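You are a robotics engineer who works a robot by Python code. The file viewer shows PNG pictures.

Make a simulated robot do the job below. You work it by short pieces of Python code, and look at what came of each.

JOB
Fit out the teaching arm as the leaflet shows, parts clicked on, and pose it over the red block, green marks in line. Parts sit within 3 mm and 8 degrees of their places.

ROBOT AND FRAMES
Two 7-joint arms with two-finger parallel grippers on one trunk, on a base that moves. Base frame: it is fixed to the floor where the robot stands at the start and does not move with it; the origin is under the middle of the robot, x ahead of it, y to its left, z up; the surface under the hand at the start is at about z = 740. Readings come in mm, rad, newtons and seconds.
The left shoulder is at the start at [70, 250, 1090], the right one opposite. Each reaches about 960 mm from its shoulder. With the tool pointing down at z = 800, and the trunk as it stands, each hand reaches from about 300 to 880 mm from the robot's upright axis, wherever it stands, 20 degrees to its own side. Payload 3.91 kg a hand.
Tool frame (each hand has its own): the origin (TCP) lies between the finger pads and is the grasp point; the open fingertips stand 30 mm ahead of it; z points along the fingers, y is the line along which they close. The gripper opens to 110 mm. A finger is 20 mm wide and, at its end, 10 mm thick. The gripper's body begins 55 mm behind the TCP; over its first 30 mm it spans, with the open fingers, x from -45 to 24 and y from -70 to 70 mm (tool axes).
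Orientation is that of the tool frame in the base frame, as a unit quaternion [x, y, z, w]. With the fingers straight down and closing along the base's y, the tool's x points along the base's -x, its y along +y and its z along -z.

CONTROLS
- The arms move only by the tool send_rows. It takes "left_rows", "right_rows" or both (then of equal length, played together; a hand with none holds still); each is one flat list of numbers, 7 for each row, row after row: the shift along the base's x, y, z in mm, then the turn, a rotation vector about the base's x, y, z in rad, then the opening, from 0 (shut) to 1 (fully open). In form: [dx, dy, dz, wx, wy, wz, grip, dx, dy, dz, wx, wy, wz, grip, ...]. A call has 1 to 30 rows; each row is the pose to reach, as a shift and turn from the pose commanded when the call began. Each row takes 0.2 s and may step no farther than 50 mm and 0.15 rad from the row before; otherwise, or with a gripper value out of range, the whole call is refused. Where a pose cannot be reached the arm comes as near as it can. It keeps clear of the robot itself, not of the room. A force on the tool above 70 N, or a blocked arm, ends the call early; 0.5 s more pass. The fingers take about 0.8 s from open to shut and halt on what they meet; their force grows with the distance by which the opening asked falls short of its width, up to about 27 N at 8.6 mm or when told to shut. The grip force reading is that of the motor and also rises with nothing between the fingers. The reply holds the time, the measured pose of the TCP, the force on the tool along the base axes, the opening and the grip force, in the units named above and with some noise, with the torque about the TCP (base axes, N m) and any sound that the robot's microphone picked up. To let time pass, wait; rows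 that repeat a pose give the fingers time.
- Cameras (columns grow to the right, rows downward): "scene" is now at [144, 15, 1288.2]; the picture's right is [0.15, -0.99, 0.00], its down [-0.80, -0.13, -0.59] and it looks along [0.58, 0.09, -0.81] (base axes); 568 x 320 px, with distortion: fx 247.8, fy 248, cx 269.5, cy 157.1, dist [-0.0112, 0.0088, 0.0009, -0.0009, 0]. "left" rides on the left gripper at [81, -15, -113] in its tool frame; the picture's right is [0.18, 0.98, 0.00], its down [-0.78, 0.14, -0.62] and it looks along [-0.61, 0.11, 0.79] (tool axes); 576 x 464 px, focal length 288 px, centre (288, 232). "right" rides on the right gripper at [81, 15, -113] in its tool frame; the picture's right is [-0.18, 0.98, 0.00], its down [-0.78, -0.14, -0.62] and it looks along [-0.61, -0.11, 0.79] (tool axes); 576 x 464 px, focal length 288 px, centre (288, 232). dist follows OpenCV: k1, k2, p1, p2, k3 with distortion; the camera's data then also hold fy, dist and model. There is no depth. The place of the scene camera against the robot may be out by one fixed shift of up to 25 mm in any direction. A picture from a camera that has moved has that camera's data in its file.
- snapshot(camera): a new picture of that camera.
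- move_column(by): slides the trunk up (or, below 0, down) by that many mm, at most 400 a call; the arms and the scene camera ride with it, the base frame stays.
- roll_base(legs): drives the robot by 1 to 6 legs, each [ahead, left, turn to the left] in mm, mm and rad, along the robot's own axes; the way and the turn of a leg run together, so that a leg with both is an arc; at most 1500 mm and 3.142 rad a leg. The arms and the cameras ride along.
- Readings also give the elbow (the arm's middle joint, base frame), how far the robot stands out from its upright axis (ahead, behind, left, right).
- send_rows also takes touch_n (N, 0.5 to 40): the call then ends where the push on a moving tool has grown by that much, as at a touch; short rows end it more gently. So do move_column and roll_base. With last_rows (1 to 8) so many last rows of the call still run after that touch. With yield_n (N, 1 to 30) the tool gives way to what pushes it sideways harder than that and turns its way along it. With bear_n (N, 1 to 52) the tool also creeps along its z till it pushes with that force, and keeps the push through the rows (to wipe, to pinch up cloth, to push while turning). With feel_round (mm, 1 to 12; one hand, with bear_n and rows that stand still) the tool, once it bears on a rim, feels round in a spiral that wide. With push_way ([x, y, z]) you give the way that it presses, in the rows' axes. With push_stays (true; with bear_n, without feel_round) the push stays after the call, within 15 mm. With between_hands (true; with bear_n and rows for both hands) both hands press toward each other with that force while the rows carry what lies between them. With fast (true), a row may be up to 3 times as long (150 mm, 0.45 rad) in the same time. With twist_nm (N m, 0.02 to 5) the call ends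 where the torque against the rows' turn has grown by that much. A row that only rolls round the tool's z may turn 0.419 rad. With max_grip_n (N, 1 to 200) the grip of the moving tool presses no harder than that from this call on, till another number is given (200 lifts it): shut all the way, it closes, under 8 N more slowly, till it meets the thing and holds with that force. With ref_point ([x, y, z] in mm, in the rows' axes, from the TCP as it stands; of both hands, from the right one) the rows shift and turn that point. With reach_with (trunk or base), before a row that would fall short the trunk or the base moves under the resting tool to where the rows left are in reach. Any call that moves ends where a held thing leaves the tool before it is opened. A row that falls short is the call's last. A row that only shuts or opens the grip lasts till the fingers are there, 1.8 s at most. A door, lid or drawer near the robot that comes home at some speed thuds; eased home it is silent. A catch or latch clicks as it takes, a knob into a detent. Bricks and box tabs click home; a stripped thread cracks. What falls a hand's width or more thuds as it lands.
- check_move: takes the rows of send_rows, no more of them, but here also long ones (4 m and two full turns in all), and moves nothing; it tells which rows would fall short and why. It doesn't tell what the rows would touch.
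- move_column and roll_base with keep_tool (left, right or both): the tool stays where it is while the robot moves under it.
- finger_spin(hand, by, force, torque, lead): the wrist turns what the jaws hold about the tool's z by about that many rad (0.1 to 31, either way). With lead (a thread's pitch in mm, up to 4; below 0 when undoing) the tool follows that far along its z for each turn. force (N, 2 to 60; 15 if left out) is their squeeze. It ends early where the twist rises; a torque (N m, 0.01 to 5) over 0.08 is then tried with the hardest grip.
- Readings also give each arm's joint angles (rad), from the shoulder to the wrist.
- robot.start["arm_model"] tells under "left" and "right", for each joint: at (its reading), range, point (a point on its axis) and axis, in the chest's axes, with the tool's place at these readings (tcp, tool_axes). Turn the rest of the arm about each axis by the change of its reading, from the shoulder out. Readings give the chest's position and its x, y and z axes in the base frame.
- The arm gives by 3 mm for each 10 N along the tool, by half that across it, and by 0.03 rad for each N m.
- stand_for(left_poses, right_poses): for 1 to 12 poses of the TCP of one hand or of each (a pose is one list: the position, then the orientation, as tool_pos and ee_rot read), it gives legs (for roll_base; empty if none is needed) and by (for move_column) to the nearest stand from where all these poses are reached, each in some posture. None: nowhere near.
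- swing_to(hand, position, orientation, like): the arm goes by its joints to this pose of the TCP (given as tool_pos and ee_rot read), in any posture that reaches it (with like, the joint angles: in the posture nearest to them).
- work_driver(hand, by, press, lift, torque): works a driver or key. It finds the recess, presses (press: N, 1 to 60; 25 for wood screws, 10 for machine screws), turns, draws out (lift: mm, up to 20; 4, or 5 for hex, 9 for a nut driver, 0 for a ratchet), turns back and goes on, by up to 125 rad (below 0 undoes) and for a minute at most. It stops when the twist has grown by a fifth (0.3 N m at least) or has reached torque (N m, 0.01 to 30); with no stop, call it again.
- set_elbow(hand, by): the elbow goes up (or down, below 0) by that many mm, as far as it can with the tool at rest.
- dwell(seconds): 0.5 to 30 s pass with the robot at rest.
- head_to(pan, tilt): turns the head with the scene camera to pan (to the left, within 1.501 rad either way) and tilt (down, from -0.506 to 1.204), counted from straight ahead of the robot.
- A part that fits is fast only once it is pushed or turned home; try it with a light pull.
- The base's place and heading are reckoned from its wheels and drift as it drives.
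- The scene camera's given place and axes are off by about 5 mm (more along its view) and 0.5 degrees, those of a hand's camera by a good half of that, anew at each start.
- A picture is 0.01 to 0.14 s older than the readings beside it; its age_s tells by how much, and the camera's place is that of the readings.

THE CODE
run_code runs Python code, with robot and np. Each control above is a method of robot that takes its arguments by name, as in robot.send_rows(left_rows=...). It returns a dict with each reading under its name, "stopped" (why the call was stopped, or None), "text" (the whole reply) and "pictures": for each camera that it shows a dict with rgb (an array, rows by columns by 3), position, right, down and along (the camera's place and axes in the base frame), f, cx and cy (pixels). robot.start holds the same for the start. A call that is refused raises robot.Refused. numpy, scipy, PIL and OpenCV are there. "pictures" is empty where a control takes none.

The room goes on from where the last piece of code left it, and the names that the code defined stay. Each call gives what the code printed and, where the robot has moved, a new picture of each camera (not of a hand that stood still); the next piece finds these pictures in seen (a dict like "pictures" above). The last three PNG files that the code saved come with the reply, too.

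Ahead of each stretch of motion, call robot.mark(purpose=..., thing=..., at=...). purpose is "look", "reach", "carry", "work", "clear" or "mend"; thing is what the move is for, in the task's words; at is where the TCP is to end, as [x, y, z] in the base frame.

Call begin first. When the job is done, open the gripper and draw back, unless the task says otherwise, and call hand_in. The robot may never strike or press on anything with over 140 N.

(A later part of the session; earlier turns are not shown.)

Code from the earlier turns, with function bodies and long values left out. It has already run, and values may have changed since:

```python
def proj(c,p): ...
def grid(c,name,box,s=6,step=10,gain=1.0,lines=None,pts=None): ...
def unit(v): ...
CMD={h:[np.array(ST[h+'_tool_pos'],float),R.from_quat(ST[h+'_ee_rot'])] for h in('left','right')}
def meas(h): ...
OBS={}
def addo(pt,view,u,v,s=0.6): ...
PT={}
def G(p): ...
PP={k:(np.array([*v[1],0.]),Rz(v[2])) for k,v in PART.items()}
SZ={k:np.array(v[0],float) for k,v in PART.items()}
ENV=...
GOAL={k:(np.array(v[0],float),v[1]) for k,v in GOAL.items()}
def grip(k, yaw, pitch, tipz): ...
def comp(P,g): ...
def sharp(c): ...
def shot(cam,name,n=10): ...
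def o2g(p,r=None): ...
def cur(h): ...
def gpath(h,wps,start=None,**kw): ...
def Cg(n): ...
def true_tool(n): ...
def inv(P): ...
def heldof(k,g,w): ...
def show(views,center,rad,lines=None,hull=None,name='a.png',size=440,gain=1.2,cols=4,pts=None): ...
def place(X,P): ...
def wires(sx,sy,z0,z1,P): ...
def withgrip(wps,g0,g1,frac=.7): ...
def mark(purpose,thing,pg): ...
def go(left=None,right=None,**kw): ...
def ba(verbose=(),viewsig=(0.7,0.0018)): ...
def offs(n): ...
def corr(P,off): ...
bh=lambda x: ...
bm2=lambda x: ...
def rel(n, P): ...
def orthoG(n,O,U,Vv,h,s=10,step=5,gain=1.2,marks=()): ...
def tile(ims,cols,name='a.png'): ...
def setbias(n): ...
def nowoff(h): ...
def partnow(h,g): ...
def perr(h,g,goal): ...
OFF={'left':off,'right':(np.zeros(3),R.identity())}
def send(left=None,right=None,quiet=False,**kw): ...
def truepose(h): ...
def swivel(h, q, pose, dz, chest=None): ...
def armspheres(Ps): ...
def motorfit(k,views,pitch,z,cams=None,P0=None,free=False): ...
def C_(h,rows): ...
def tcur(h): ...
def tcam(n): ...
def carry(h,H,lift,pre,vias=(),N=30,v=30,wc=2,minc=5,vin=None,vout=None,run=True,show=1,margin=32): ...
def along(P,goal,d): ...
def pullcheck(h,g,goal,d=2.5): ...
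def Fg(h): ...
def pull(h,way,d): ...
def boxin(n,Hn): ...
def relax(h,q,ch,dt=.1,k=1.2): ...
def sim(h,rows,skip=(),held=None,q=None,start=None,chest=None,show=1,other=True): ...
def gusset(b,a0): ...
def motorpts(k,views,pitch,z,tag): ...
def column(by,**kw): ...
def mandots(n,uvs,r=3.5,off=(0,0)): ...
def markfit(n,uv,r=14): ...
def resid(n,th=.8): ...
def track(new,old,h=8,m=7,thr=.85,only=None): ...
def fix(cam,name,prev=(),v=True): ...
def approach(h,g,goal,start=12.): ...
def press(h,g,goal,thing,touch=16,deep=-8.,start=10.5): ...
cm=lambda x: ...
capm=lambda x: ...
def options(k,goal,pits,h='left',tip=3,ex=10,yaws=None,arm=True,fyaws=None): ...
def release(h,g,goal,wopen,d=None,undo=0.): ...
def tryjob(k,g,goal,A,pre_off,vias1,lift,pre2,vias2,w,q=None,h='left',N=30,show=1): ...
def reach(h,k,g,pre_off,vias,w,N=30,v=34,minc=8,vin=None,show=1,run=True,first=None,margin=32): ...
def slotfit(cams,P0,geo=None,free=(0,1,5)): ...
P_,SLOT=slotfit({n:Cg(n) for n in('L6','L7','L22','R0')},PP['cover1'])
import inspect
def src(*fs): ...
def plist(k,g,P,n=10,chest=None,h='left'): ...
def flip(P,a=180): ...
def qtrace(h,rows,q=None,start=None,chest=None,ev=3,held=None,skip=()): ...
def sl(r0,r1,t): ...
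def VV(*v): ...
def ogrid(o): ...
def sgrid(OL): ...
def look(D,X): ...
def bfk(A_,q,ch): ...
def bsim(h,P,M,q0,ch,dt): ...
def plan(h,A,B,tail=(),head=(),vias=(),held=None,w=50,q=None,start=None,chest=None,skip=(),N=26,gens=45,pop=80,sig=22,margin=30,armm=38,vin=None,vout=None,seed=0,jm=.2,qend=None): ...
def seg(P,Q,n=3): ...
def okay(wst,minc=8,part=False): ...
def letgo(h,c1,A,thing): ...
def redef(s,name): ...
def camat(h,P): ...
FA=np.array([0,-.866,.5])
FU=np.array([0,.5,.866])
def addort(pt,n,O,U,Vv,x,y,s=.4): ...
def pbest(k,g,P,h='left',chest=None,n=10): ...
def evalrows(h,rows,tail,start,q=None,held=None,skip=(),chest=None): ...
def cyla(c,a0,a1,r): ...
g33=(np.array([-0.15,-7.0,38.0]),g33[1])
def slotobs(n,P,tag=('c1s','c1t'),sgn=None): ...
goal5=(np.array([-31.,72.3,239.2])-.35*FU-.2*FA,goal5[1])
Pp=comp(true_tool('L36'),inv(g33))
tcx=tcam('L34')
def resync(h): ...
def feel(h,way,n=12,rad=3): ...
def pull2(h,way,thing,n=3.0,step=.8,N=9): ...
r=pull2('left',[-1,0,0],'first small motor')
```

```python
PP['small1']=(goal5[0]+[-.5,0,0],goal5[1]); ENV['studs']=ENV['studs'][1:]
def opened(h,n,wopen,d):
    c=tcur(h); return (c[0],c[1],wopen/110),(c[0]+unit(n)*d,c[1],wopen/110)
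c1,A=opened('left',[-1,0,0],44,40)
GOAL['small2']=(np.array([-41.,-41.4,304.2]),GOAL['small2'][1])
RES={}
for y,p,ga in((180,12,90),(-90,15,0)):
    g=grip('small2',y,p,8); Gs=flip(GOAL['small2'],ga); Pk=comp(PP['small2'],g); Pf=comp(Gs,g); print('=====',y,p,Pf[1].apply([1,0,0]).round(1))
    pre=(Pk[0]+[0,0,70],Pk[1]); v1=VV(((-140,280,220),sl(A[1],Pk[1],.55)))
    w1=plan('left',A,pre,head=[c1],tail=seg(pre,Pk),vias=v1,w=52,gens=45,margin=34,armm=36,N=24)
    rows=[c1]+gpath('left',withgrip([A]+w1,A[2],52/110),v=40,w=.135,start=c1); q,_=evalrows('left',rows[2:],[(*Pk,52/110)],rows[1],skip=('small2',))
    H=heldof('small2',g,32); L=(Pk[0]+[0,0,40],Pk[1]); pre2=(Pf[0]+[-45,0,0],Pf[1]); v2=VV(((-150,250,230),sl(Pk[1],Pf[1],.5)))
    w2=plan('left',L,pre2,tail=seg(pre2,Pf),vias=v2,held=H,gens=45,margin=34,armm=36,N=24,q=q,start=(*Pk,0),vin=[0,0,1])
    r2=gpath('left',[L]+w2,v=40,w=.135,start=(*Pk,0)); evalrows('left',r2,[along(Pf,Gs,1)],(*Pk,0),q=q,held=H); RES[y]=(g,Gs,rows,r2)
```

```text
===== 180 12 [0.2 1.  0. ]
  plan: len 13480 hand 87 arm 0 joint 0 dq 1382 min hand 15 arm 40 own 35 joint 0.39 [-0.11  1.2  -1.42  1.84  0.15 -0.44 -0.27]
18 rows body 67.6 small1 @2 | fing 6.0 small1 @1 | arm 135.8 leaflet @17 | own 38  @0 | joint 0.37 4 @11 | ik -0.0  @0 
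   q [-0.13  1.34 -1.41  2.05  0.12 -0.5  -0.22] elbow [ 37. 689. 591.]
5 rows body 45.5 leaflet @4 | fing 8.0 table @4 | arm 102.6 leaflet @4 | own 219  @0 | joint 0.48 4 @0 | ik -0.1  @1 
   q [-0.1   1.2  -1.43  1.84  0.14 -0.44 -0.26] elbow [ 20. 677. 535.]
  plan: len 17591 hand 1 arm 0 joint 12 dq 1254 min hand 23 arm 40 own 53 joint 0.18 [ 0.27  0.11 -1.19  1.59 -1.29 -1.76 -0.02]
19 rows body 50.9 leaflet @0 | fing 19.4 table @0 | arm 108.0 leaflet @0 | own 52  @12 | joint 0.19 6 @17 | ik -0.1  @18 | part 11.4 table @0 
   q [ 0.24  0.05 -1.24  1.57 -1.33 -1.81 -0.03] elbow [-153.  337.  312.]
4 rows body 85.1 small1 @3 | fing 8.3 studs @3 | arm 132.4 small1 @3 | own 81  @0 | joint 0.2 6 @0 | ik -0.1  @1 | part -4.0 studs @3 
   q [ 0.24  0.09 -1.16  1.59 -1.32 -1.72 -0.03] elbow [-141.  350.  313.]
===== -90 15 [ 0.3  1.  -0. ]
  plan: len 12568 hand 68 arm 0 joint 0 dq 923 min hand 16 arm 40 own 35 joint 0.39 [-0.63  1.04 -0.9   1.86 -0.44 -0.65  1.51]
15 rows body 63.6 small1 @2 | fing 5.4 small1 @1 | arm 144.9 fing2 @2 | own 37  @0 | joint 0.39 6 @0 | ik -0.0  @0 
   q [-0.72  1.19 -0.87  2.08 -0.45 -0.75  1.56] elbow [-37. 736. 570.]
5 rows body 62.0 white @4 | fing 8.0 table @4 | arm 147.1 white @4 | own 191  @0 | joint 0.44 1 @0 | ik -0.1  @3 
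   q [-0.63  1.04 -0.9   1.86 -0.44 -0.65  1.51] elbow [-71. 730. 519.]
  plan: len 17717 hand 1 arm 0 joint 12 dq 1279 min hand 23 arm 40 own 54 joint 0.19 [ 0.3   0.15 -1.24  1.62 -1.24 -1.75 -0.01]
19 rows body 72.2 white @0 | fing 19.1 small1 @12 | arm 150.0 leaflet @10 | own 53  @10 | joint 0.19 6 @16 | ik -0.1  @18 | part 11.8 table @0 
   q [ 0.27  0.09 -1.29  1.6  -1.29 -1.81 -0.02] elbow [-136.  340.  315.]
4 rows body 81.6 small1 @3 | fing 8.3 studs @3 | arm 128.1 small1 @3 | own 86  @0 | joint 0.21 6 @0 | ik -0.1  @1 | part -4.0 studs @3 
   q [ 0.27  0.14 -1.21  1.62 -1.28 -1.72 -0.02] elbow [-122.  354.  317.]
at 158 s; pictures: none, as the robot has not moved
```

```python
def goreach(h,k,g,c1,A,pre,vias,w,thing0,thing1,minc=20,gens=50,margin=34,armm=38,N=24,run=True,nclear=2,chest=None,qend=None,v=40):
    Pk=comp(PP[k],g)
    w1=plan(h,A,pre,head=[c1],tail=seg(pre,Pk),vias=vias,w=w,gens=gens,margin=margin,armm=armm,N=N,chest=chest,qend=qend)
    rows=[c1]+gpath(h,withgrip([A]+w1,c1[2],w/110),v=v,w=.135,start=c1); q,wst=evalrows(h,rows[nclear:],[(*Pk,w/110)],rows[nclear-1],skip=(k,),chest=chest)
    print([r[0].round(0).tolist() for r in rows[::2]])
    if okay(wst,minc) and run: runreach(h,rows,A,Pk,thing0,thing1,nclear)
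    return rows,q
def runreach(h,rows,A,Pk,thing0,thing1,nclear=2):
    mark('clear',thing0,A[0]); go(**{h:C_(h,rows[:nclear])}); mark('reach',thing1,Pk[0]); go(**{h:C_(h,rows[nclear:])})
c1,A=opened('left',[-1,0,0],46,52)
g34,Gs2,_,_=RES[-90]; Pk=comp(PP['small2'],g34); pre=(Pk[0]+[0,0,75],Pk[1])
rows,q=goreach('left','small2',g34,c1,A,pre,VV(((-150,280,220),sl(A[1],Pk[1],.55))),54,'first small motor','second small motor')
fix('left','L38'); grid(sharp(Cg('L38')),'a.png',(0,0,576,464),2,50,lines=wires(32,32,0,32,PP['small2'])+wires(*SZ['white'][:2],0,34,PP['white']))
```

```text
plan: len 12440 hand 57 arm 0 joint 0 dq 997 min hand 16 arm 40 own 25 joint 0.37 [-0.64  1.04 -0.88  1.86 -0.44 -0.64  1.5 ]
16 rows body 65.1 small1 @3 | fing 5.9 small1 @1 | arm 141.0 fing2 @3 | own 25  @0 | joint 0.37 6 @0 | ik -0.0  @0 
   q [-0.74  1.2  -0.85  2.09 -0.45 -0.75  1.56] elbow [-36. 737. 573.]
5 rows body 62.0 white @4 | fing 8.0 table @4 | arm 147.1 white @4 | own 191  @0 | joint 0.42 1 @0 | ik -0.1  @3 
   q [-0.64  1.04 -0.88  1.86 -0.44 -0.64  1.5 ] elbow [-73. 731. 519.]
[[-70.0, 79.0, 235.0], [-121.0, 79.0, 234.0], [-68.0, 127.0, 204.0], [-46.0, 181.0, 182.0], [-54.0, 235.0, 168.0], [-72.0, 302.0, 152.0], [-96.0, 362.0, 141.0], [-119.0, 428.0, 128.0], [-141.0, 483.0, 117.0]]
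left G [-101.7   78.7  235.6] -cmd [-0.4  1.   0.5] drot [0. 0. 0.] F [-0.2 -0.2 -0.4] T [-0.    0.01  0.02] grip 45.4 0.0 t 158.8 
   q [-0.05  0.26 -1.1   1.59 -1.66 -1.61  0.72] elb [-174.  477.  309.] chest [-449.6  277.4  698.9]
left G [-147.7  494.6  114.1] -cmd [-1.9  1.9 -1.9] drot [1. 2. 2.] F [-0.3 -0.7 -0.7] T [-0.03  0.02  0.  ] grip 53.5 0.1 t 163.0 
   q [-0.73  1.19 -0.87  2.09 -0.46 -0.76  1.56] elb [-34. 739. 571.] chest [-449.3  280.5  699.4]
[0, 22] kept 22 rms 0.28 L38 true [-147.4  495.8  113.6] true-cmd [-1.6  3.  -2.3] [1. 1. 1.] true-reading [ 0.2  1.2 -0.4] [ 1. -1. -1.]
at 163 s; pictures: scene, left, a.png
```

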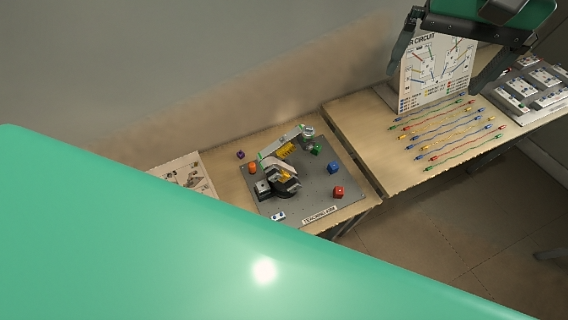

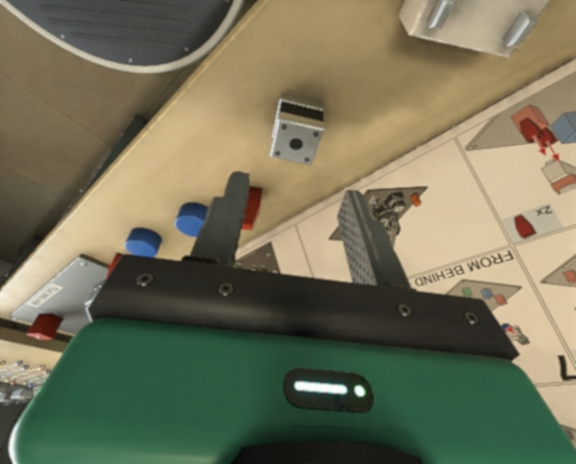

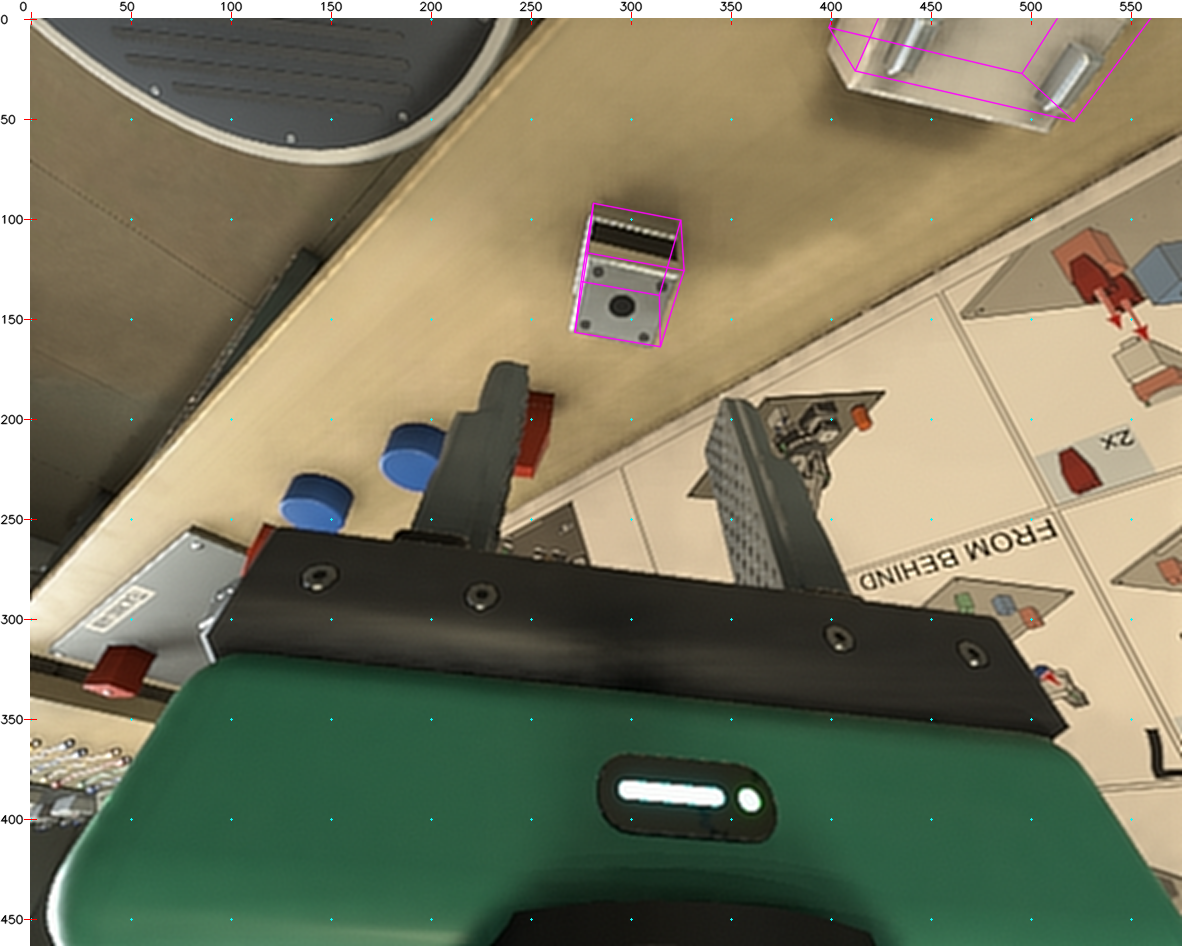

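```python
redef(inspect.getsource(plan).replace('cl+12*ph+8*pa','cl+35*ph+12*pa'),'plan')
redef(inspect.getsource(goreach).replace('chest=chest,qend=qend)','chest=chest,qend=qend,vin=A[0]-c1[0])').replace("if okay(wst,minc) and run","sim(h,rows[nclear+1:],start=rows[nclear],q=sim(h,rows[:nclear+1],start=c1,show=0,chest=chest)[0],show=0,chest=chest)[1]['fing'][0]>13 or print('FINGERS CLOSE') or (wst.update(fing=(0,)))\n    if okay(wst,minc) and run"),'goreach')
P=motorfit('small2',['L38'],22,32); PP['small2']=P; P=motorfit('small2',['L38'],22,32)
def pickgo(h,k,g,w0,w1,mid=28,minc=15):
    Pk=comp(PP[k],g); c=tcur(h); d=c[0]-Pk[0]; m=Pk[0]+d*[.2,.2,0]+[0,0,mid]
    r1=gpath(h,[(m,Pk[1],w0/110),(*Pk,w1/110)],v=22,start=c); q,wst=sim(h,r1,skip=(k,),start=c)
    if okay(wst,minc): go(**{h:C_(h,r1)}); return True
def shut(h,**kw): p,r,_=cur(h); return go(**{h:[(p,r,0.)]},**kw)
if pickgo('left','small2',g34,48,44):
    shut('left'); fix('left','L39',prev=('L38',))
    P2=motorfit('small2',['L39'],22,32)
    Pin=motorfit('small2',['L39'],22,32,cams={'L39':tcam('L39')},P0=inv(g34),free=True); gm=inv(Pin); print(gm[0].round(1),g34[0].round(1),np.degrees((gm[1]*g34[1].inv()).as_rotvec()).round(1))
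    print(rel('L39',P2)[0].round(1))
```

```text
small2 5 dots, med 0.04 px [-142.   488.1    1.1] [-0.   0.  36.8] pitch 21.9
small2 5 dots, med 0.04 px [-142.   488.1    1.1] [-0.   0.  36.8] pitch 21.9
5 rows body 64.2 white @4 | fing 8.1 table @4 | arm 147.0 white @4 | own 189  @0 | joint 0.44 1 @0 | ik -0.1  @3 
   q [-0.61  1.05 -0.91  1.86 -0.43 -0.64  1.45] elbow [-67. 730. 518.]
left G [-143.9  489.4   41.2] -cmd [-0.6  0.3 -1.8] drot [2. 1. 3.] F [-0.8  0.1  1.2] T [ 0.   -0.04  0.  ] grip 44.7 0.0 t 164.4 
   q [-0.62  1.04 -0.9   1.86 -0.43 -0.64  1.44] elb [-71. 735. 517.] chest [-449.4  280.5  699.4]
left G [-143.8  489.7   41.3] -cmd [-0.4  0.7 -1.7] drot [2. 5. 3.] F [-0.1  0.5  0.2] T [ 0.    0.   -0.01] grip 31.4 27.2 t 165.1 
   q [-0.62  1.04 -0.9   1.87 -0.42 -0.64  1.44] elb [-69. 728. 520.] chest [-449.3  280.6  699.4]
[0, 4, 0] kept 4 rms 0.13 L39 true [-144.9  490.5   41.7] true-cmd [-1.6  1.5 -1.3] [3. 6. 5.] true-reading [-1.2  0.8  0.5] [2. 1. 3.]
small2 5 dots, med 0.14 px [-142.8  487.8    1.1] [ 0.  0. 37.] pitch 22.1
small2 5 dots, med 0.05 px [ 7.3  0.1 40.3] [-119.  -119.    16.3] pitch 22.3
[-0.1  3.8 40.8] [-0.   4.9 39.6] [-0.5  0.   0. ]
[-0.   3.4 40.7]
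at 165 s; pictures: scene, left
```

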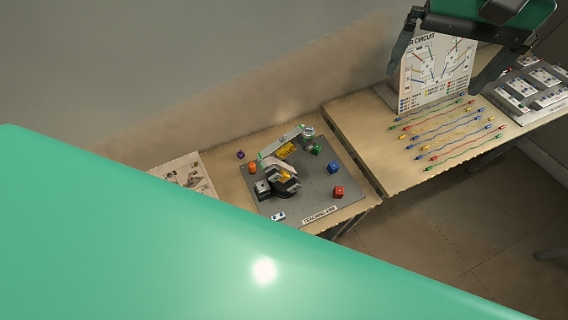

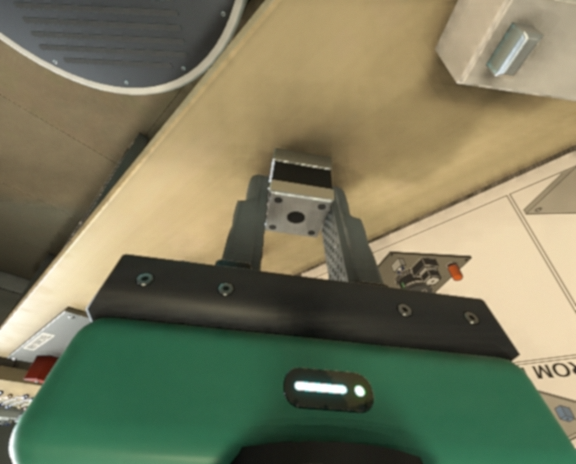

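```python
g34=(np.array([-0.05,3.6,40.7]),g34[1]); goal6=(np.array([-41.,-41.4,304.2]),Gs2[1]); Pf=comp(goal6,g34); H=heldof('small2',g34,32); c0=tcur('left')
T_={'wrist':[-47,-41.4,304],'cov2':[-17,15,272],'small1':[-63,72,239],'purple':[14,19,304],'flange':[-19,-42,360]}
for off in([-16,0,0],[-60,0,0],[-60,10,-25],[-55,15,-35]):
    c=camat('left',(Pf[0]+off,Pf[1])); print(off,{k:proj(c,v).round(0).tolist() for k,v in T_.items()})
def gocarry(h,H,lift,pre,tail,vias,thing,at,minc=20,gens=50,margin=34,armm=38,N=26,run=True,vout=None,chest=None,extra=(),qend=None,v=40,minp=6):
    c0=tcur(h); L=(c0[0]+np.array(lift,float),c0[1])
    w2=plan(h,L,pre,tail=tail,vias=vias,held=H,gens=gens,margin=margin,armm=armm,N=N,vin=lift,vout=vout,chest=chest,qend=qend)
    rows=gpath(h,[L]+w2+list(extra),v=v,w=.135,start=c0); q,wst=evalrows(h,rows,[tail[-1]],c0,held=H,chest=chest); print([r[0].round(0).tolist() for r in rows[::2]])
    ok=okay(wst,minc,True) and wst['part'][0]>minp and wst['fing'][0]>minp
    if ok and run: mark('carry',thing,at); go(**{h:C_(h,rows)})
    return rows,ok
pre=(Pf[0]+[-60,10,-25],Pf[1])
rows,ok=gocarry('left',H,[0,0,40],pre,seg(pre,Pf),VV(((-160,250,230),sl(c0[1],Pf[1],.5))),'second small motor',Pf[0])
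if ok: fix('left','L40'); grid(sharp(Cg('L40')),'a.png',(0,0,576,464),2,50,pts=list(T_.values()))
```

```text
[-16, 0, 0] {'wrist': [297.0, 165.0], 'cov2': [259.0, 32.0], 'small1': [129.0, -188.0], 'purple': [320.0, 16.0], 'flange': [377.0, 153.0]}
[-60, 0, 0] {'wrist': [299.0, 125.0], 'cov2': [267.0, 5.0], 'small1': [178.0, -176.0], 'purple': [319.0, -6.0], 'flange': [369.0, 118.0]}
[-60, 10, -25] {'wrist': [329.0, 142.0], 'cov2': [304.0, 32.0], 'small1': [249.0, -112.0], 'purple': [350.0, 19.0], 'flange': [393.0, 134.0]}
[-55, 15, -35] {'wrist': [340.0, 154.0], 'cov2': [317.0, 47.0], 'small1': [272.0, -84.0], 'purple': [361.0, 33.0], 'flange': [403.0, 145.0]}
  plan: len 15243 hand 0 arm 0 joint 14 dq 1160 min hand 24 arm 40 own 54 joint 0.18 [ 0.29  0.13 -1.23  1.61 -1.26 -1.74 -0.01]
19 rows body 65.7 small1 @11 | fing 17.8 small1 @12 | arm 153.4 leaflet @10 | own 53  @10 | joint 0.19 6 @16 | ik -0.0  @0 | part 11.4 table @0 
   q [ 0.23  0.07 -1.31  1.54 -1.32 -1.81  0.04] elbow [-152.  347.  312.]
5 rows body 82.4 small1 @4 | fing 8.2 studs @4 | arm 129.9 small1 @4 | own 70  @0 | joint 0.21 6 @0 | ik -0.1  @3 | part -4.1 studs @4 
   q [ 0.26  0.12 -1.19  1.61 -1.29 -1.7  -0.02] elbow [-128.  355.  316.]
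[[-145.0, 491.0, 65.0], [-140.0, 446.0, 102.0], [-131.0, 374.0, 123.0], [-120.0, 302.0, 143.0], [-110.0, 231.0, 163.0], [-110.0, 159.0, 186.0], [-120.0, 92.0, 212.0], [-130.0, 40.0, 238.0], [-138.0, -4.0, 265.0], [-142.0, -28.0, 279.0]]
left G [-141.4  -28.1  280.2] -cmd [-1.3  1.2 -0.2] drot [-2.  5. -3.] F [ 0.8 -0.5 -1.8] T [0.01 0.04 0.03] grip 31.4 26.9 t 170.1 
   q [ 0.15  0.05 -1.22  1.56 -1.42 -1.72  0.01] elb [-180.  362.  306.] chest [-448.3  277.6  697.8]
[0, 0] kept 0 rms -1.00 L40 true [-140.4  -27.8  280.3] true-cmd [-0.3  1.4 -0.1] [-1.  5. -4.] true-reading [1.  0.3 0.1] [ 1.  0. -0.]
at 170 s; pictures: scene, left, a.png
```

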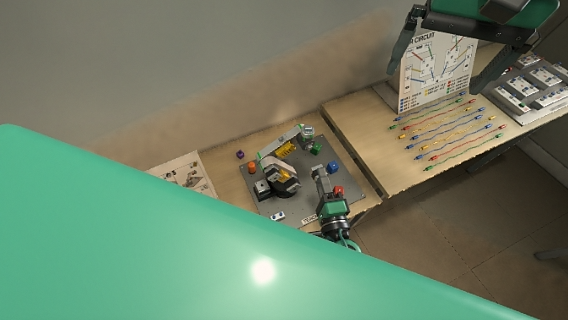

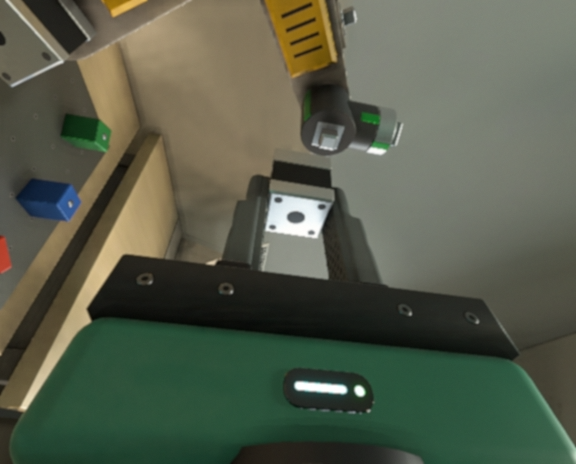

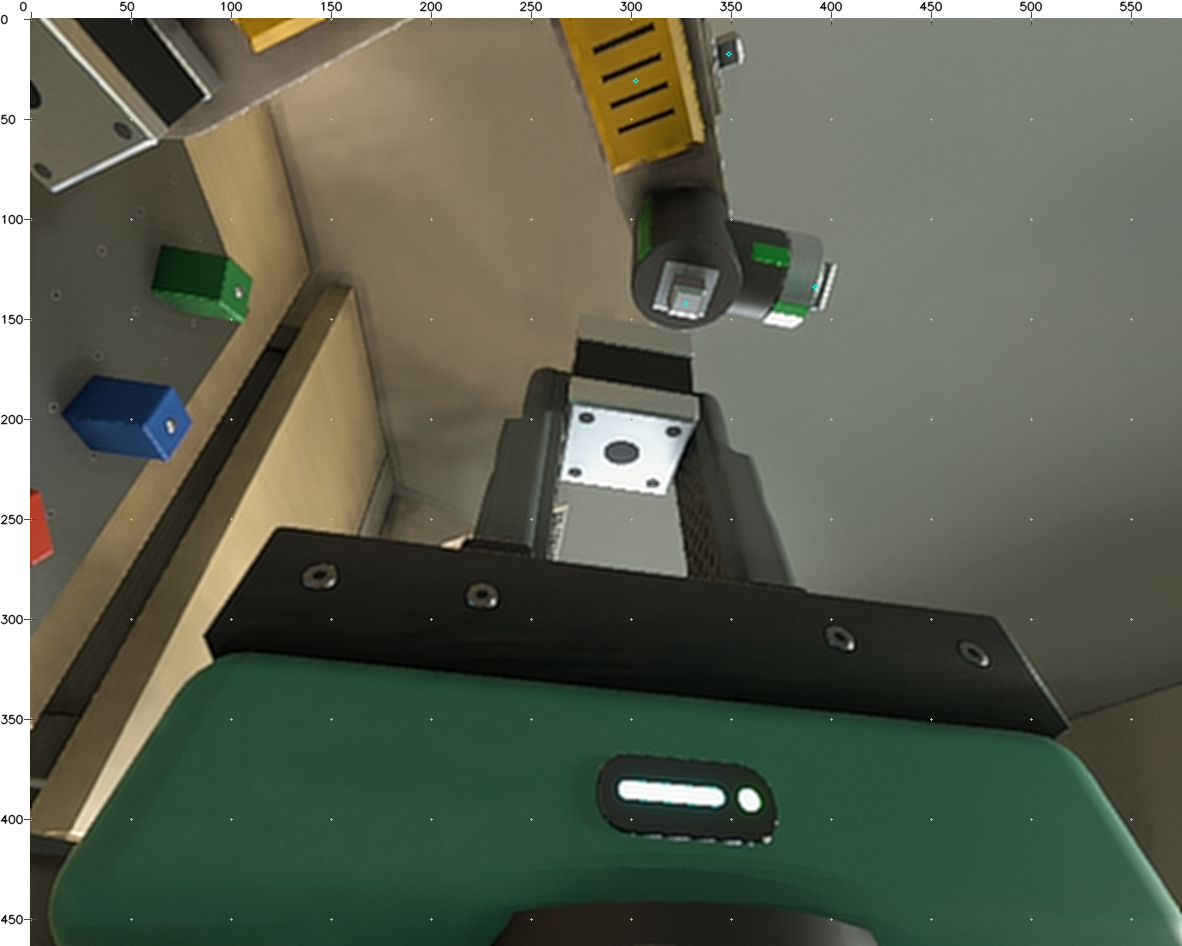

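```python
def slotobs2(n,P,tag,ref=None):
    Pn,_=slotfit({'a':Cg(n)},P,SLOT,(0,1,2,5))
    for i,k_ in enumerate((1.5,.5,-.5,-1.5)):
        for t,s in zip('st',(1,-1)):
            X=place(np.array([s*SLOT[1]/2,k_*SLOT[0],SLOT[2]]),Pn); addo(f'{tag}{t}{i}',n,*proj(Cg(n),X),.4)
    return Pn
for n in('L32','L40'): print(slotobs2(n,PP['cover2'],'c2')[0].round(1))
motorpts('motorA',['L40'],32,40,'mAf'); ba(('L40',)); resid('L40',.5)
BB=np.array([0,-1.,0]); ZZ=np.array([0,0,1.])
tile([orthoG(n,[a,-41.4,304.2],BB,ZZ,24,s=9,marks=[m]) for a,m in((-39,(20,20)),(-47,(9,9))) for n in('L40','L26','L30')],3)
```

```text
slots: shift [ 0.2  -0.24 -0.04  0.    0.   -0.57] [] unexplained 0.45
[ -1.8  14.9 271.9]
slots: shift [ 0.47  0.27 -0.52  0.    0.    0.05] [] unexplained 0.17
[ -1.3  14.3 271.9]
L40 10 rms 0.32 [ 0.2  1.4 -1.3] [ 0.5  1.1 -1. ] sd [0.6 0.6 0.5]
{'mAf1': array([-0.7,  1.1])}
at 170 s; pictures: a.png
```

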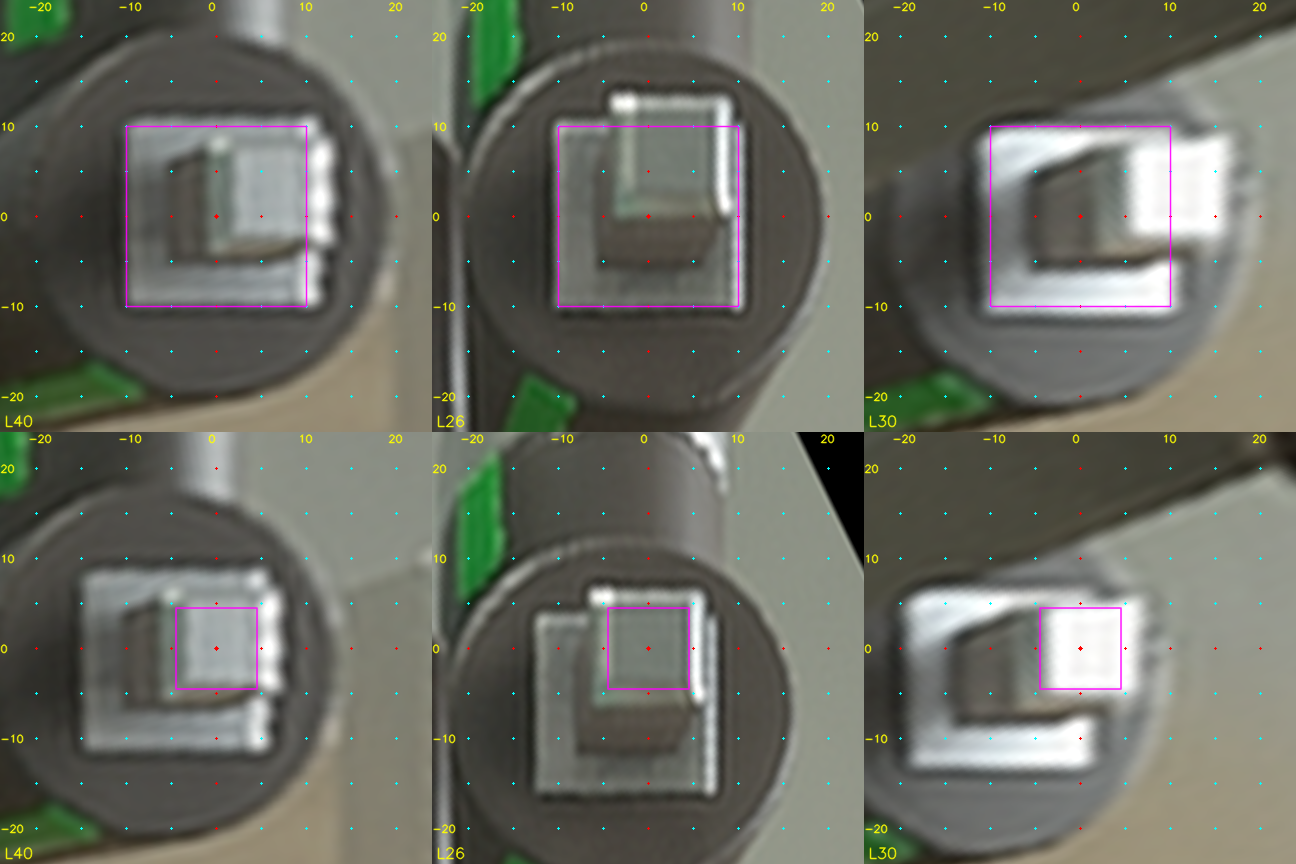

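```python
Ow2=[-39,-41.4,304.2]
for p,xy in(('wp0',(-9.6,10.6)),('wp1',(-9.6,-9.7)),('wp2',(10.8,-9.7))): addort(p,'L40',Ow2,BB,ZZ,*xy,.6)
addort('wp3','L40',[-47,-41.4,304.2],BB,ZZ,0.4,0.5,.5)
OBS['mAf1'].pop('L40',None); ba(('L40',)); OFF['left']=offs('L40'); print(G(PT['wp3']).round(1))
w3=G(PT['wp3']); goal6=(np.array([w3[0]+5.7,w3[1],w3[2]]),goal6[1]); Pf=comp(goal6,g34)
def appr(h,g,goal,H,d=13,mid=32,minc=15):
    Pf=comp(goal,g); c=tcur(h); n=goal[1].apply([0,0,1]); e=c[0]-Pf[0]; z=e@n; lat=e-n*z
    wps=([(Pf[0]+n*min(mid,(z+d)/2)+lat*.22,sl(c[1],Pf[1],.85))] if np.linalg.norm(lat)>6 else [])+[along(Pf,goal,d)]
    rows=gpath(h,wps,start=c,v=22); q,wst=sim(h,rows,start=c,held=H)
    if okay(wst,minc,True): go(**{h:C_(h,rows)}); return True
if appr('left',g34,goal6,H):
    shot('left','L41'); slotobs2('L41',PP['cover2'],'c2'); motorpts('motorA',['L41'],32,40,'mAf'); ba(('L41',)); resid('L41',.5); OFF['left']=offs('L41'); perr('left',g34,goal6)
```

```text
L40 13 rms 0.16 [ 0.2  0.8 -0.8] [ 0.4  0.3 -0.8] sd [0.6 0.5 0.5]
L40 true [-141.5  -27.6  280.5] true-cmd [-1.4  1.7  0.2] [-2.  6. -3.] true-reading [-0.1  0.5  0.4] [-0.  1. -0.]
[-47.7 -41.3 304. ]
4 rows body 93.8 small1 @3 | fing 18.2 studs @3 | arm 147.2 small1 @3 | own 54  @0 | joint 0.29 6 @0 | ik -0.1  @0 | part 7.0 studs @3 
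   q [ 0.18  0.08 -1.13  1.61 -1.37 -1.66 -0.05] elbow [-157.  361.  307.]
left G [-94.2 -36.6 303.4] -cmd [ 0.1  2.8 -0.4] drot [-5.  5. -3.] F [ 0.4  0.  -1.1] T [ 0.01  0.01 -0.01] grip 31.4 26.5 t 171.2 
   q [ 0.2   0.09 -1.15  1.61 -1.36 -1.67 -0.04] elb [-154.  362.  307.] chest [-448.1  277.6  697.7]
slots: shift [-0.44  0.11 -0.61  0.    0.    0.  ] [] unexplained 0.26
L41 8 rms 0.04 [-0.4  0.5  0.1] [-0.4 -0.3 -0.1] sd [0.5 0.6 0.7]
{}
L41 true [-94.  -37.4 303.4] true-cmd [ 0.4  2.  -0.4] [-4.  4. -2.] true-reading [ 0.2 -0.8  0. ] [ 1. -0.  1.]
   part vs seat (seat axes): [-0.5  0.4 11.2] rot [ 0.1 -0.1  0.1]
at 171 s; pictures: scene, left
```

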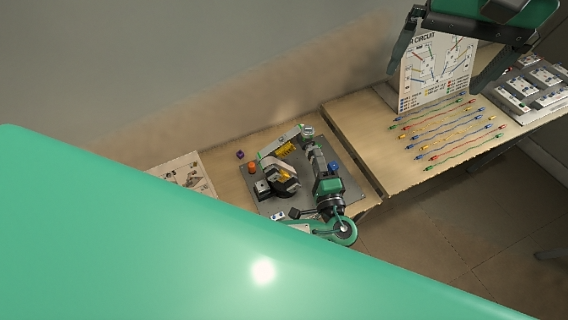

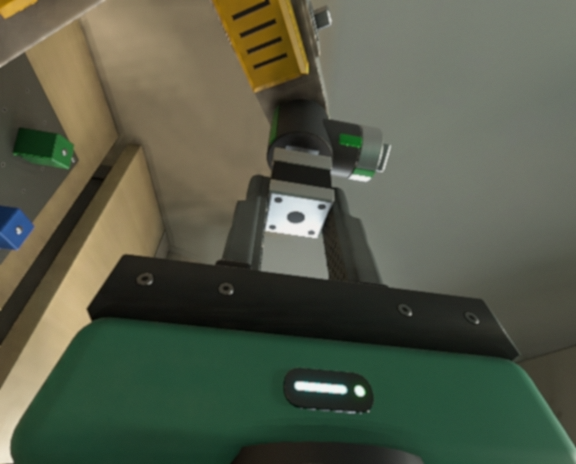

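```python
mark('work','second small motor (press onto its stud)',Pf[0])
r=feel('left',np.array([1.,0,0]))
shot('left','L42'); slotobs2('L42',PP['cover2'],'c2'); ba(('L42',)); OFF['left']=offs('L42'); perr('left',g34,goal6)
if 'snap' in r['text']: pull2('left',[-1,0,0],'second small motor')
```

```text
>> the left tool went since the first touch: [0.8, -0.3, 0.4]
  >> heard: snap
  >> stopped in row 2 (left hand): it sank and bears again, or is held from two sides; the commanded pose is now the measured one
left G [-83.2 -38.9 303. ] -cmd [0. 0. 0.] drot [0. 0. 0.] F [-1.8 -2.  -1.8] T [-0.05  0.01 -0.01] grip 31.4 27.0 t 174.0 
   q [ 0.2   0.1  -1.14  1.62 -1.35 -1.66 -0.04] elb [-147.  366.  306.] chest [-448.2  277.1  697.7]
slots: shift [ 0.34 -0.16 -0.08  0.    0.   -0.02] [] unexplained 0.18
L42 8 rms 0.02 [0.3 0.2 0.2] [-0.2  0.2  0.2] sd [0.5 0.6 0.7]
L42 true [-82.2 -37.4 304.2] true-cmd [1.1 1.5 1.2] [-2. -0.  1.] true-reading [1.1 1.5 1.2] [-2. -0.  1.]
   part vs seat (seat axes): [ 0.3  0.3 -0.6] rot [ 0.  -0.1 -0.1]
  >> stopped in row 5 (left hand): the force on the tool changed by as much as was asked; the commanded pose now lies on the row's line, as far along as the tool got
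left G [-83.2 -38.9 303. ] -cmd [0. 0. 0.] drot [-1.  1.  3.] F [ 1.4  0.2 -0.5] T [-0.02  0.02 -0.02] grip 31.4 27.3 t 175.6 
   q [ 0.2   0.1  -1.13  1.62 -1.35 -1.66 -0.04] elb [-148.  362.  307.] chest [-448.1  277.6  697.6]
   moved along the stud 0.0 held
at 176 s; pictures: scene, left
```

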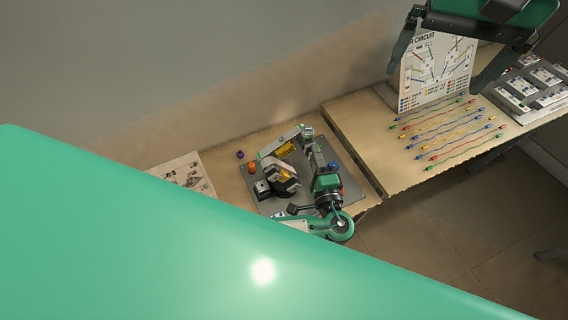

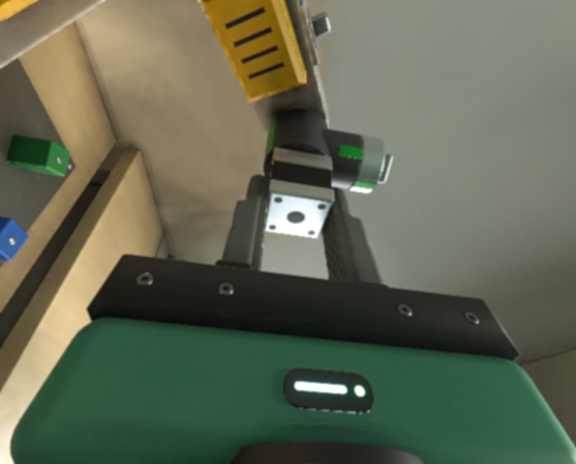

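```python
PP['small2']=(goal6[0]+[.6,0,0],goal6[1]); ENV['studs']=ENV['studs'][1:]
BK=GOAL['cap1'][1]; print(BK.as_matrix().round(2).T)
GC={'sh':(np.array([31.,1.3,117.5]),BK),'el':(np.array([30.,72.3,239.2]),BK),'wr':(np.array([30.,-41.4,304.2]),BK)}
pits=[-55,-45,-35,35,45]
for k in('cap1','cap2','cap3'): options(k,None,pits,tip=3,yaws=range(-150,181,30) if k=='cap3' else range(-135,181,45))
```

```text
[[ 0.  0. -1.]
 [ 0.  1.  0.]
 [ 1.  0.  0.]]
== cap1               -55         -45         -35          35          45
pick  -135   4cap2/34   19cap2/52   33cap2/69       .           .       [0.7 0.7 0. ]
pick   -90   4cap2/53   19cap2/76   33cap2/79   27fing/99   15fing/86   [-0.  1.  0.]
pick   -45      .           .           .       30fing/103  26fing/97   [-0.7  0.7  0. ]
pick     0      .           .           .       61fing/34   51tabl/9    [-1.  0.  0.]
pick    45      .           .           .       44cap2/71   32cap2/52   [-0.7 -0.7  0. ]
pick    90      .        4fing/86   16fing/99   31fing/79    9fing/76   [-0. -1.  0.]
pick   135  23tabl/94   26fing/97   30fing/102      .           .       [ 0.7 -0.7  0. ]
pick   180  23tabl/-11  38tabl/10   52tabl/38       .           .       [ 1. -0.  0.]
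== cap2               -55         -45         -35          35          45
pick  -135  14fing/26   18fing/52   24fing/81       .           .       [0.7 0.7 0. ]
pick   -90      .        3fing/32   16fing/37   33fing/108  12fing/82   [-0.  1.  0.]
pick   -45   6moto/9    18fing/15   24fing/23   44cap1/59   33cap1/46   [-0.7  0.7  0. ]
pick     0      .           .       13leaf/12   56fing/23   51tabl/-4   [-1.  0.  0.]
pick    45      .           .       16leaf/39   27fing/81   19fing/52   [-0.7 -0.7  0. ]
pick    90   4cap1/55   19cap1/82   33cap1/108  21box /37       .       [-0. -1.  0.]
pick   135  19cap1/36   27cap1/46   36cap1/60    6moto/23       .       [ 0.7 -0.7  0. ]
pick   180  27tabl/-27  40tabl/-4   53tabl/23       .           .       [ 1. -0.  0.]
== cap3               -55         -45         -35          35          45
pick  -150      .           .           .           .           .       [0.9 0.5 0. ]
pick  -120      .           .           .           .           .       [0.5 0.9 0. ]
pick   -90  15wall/19   15wall/23   15wall/23   15wall/23   15wall/2    [-0.  1.  0.]
pick   -60      .           .           .       26wall/14   24leaf/1    [-0.5  0.9  0. ]
pick   -30      .           .           .           .           .       [-0.9  0.5  0. ]
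pick     0      .           .           .           .           .       [-1.  0.  0.]
pick    30      .           .           .           .           .       [-0.9 -0.5  0. ]
pick    60      .           .           .           .           .       [-0.5 -0.9  0. ]
pick    90  15wall/23   15wall/23   15wall/23   15wall/23   15wall/23   [-0. -1.  0.]
pick   120      .       24leaf/2    34wall/14       .           .       [ 0.5 -0.9  0. ]
pick   150      .           .           .           .           .       [ 0.9 -0.5  0. ]
pick   180      .           .           .           .           .       [ 1. -0.  0.]
at 176 s; pictures: none, as the robot has not moved
```

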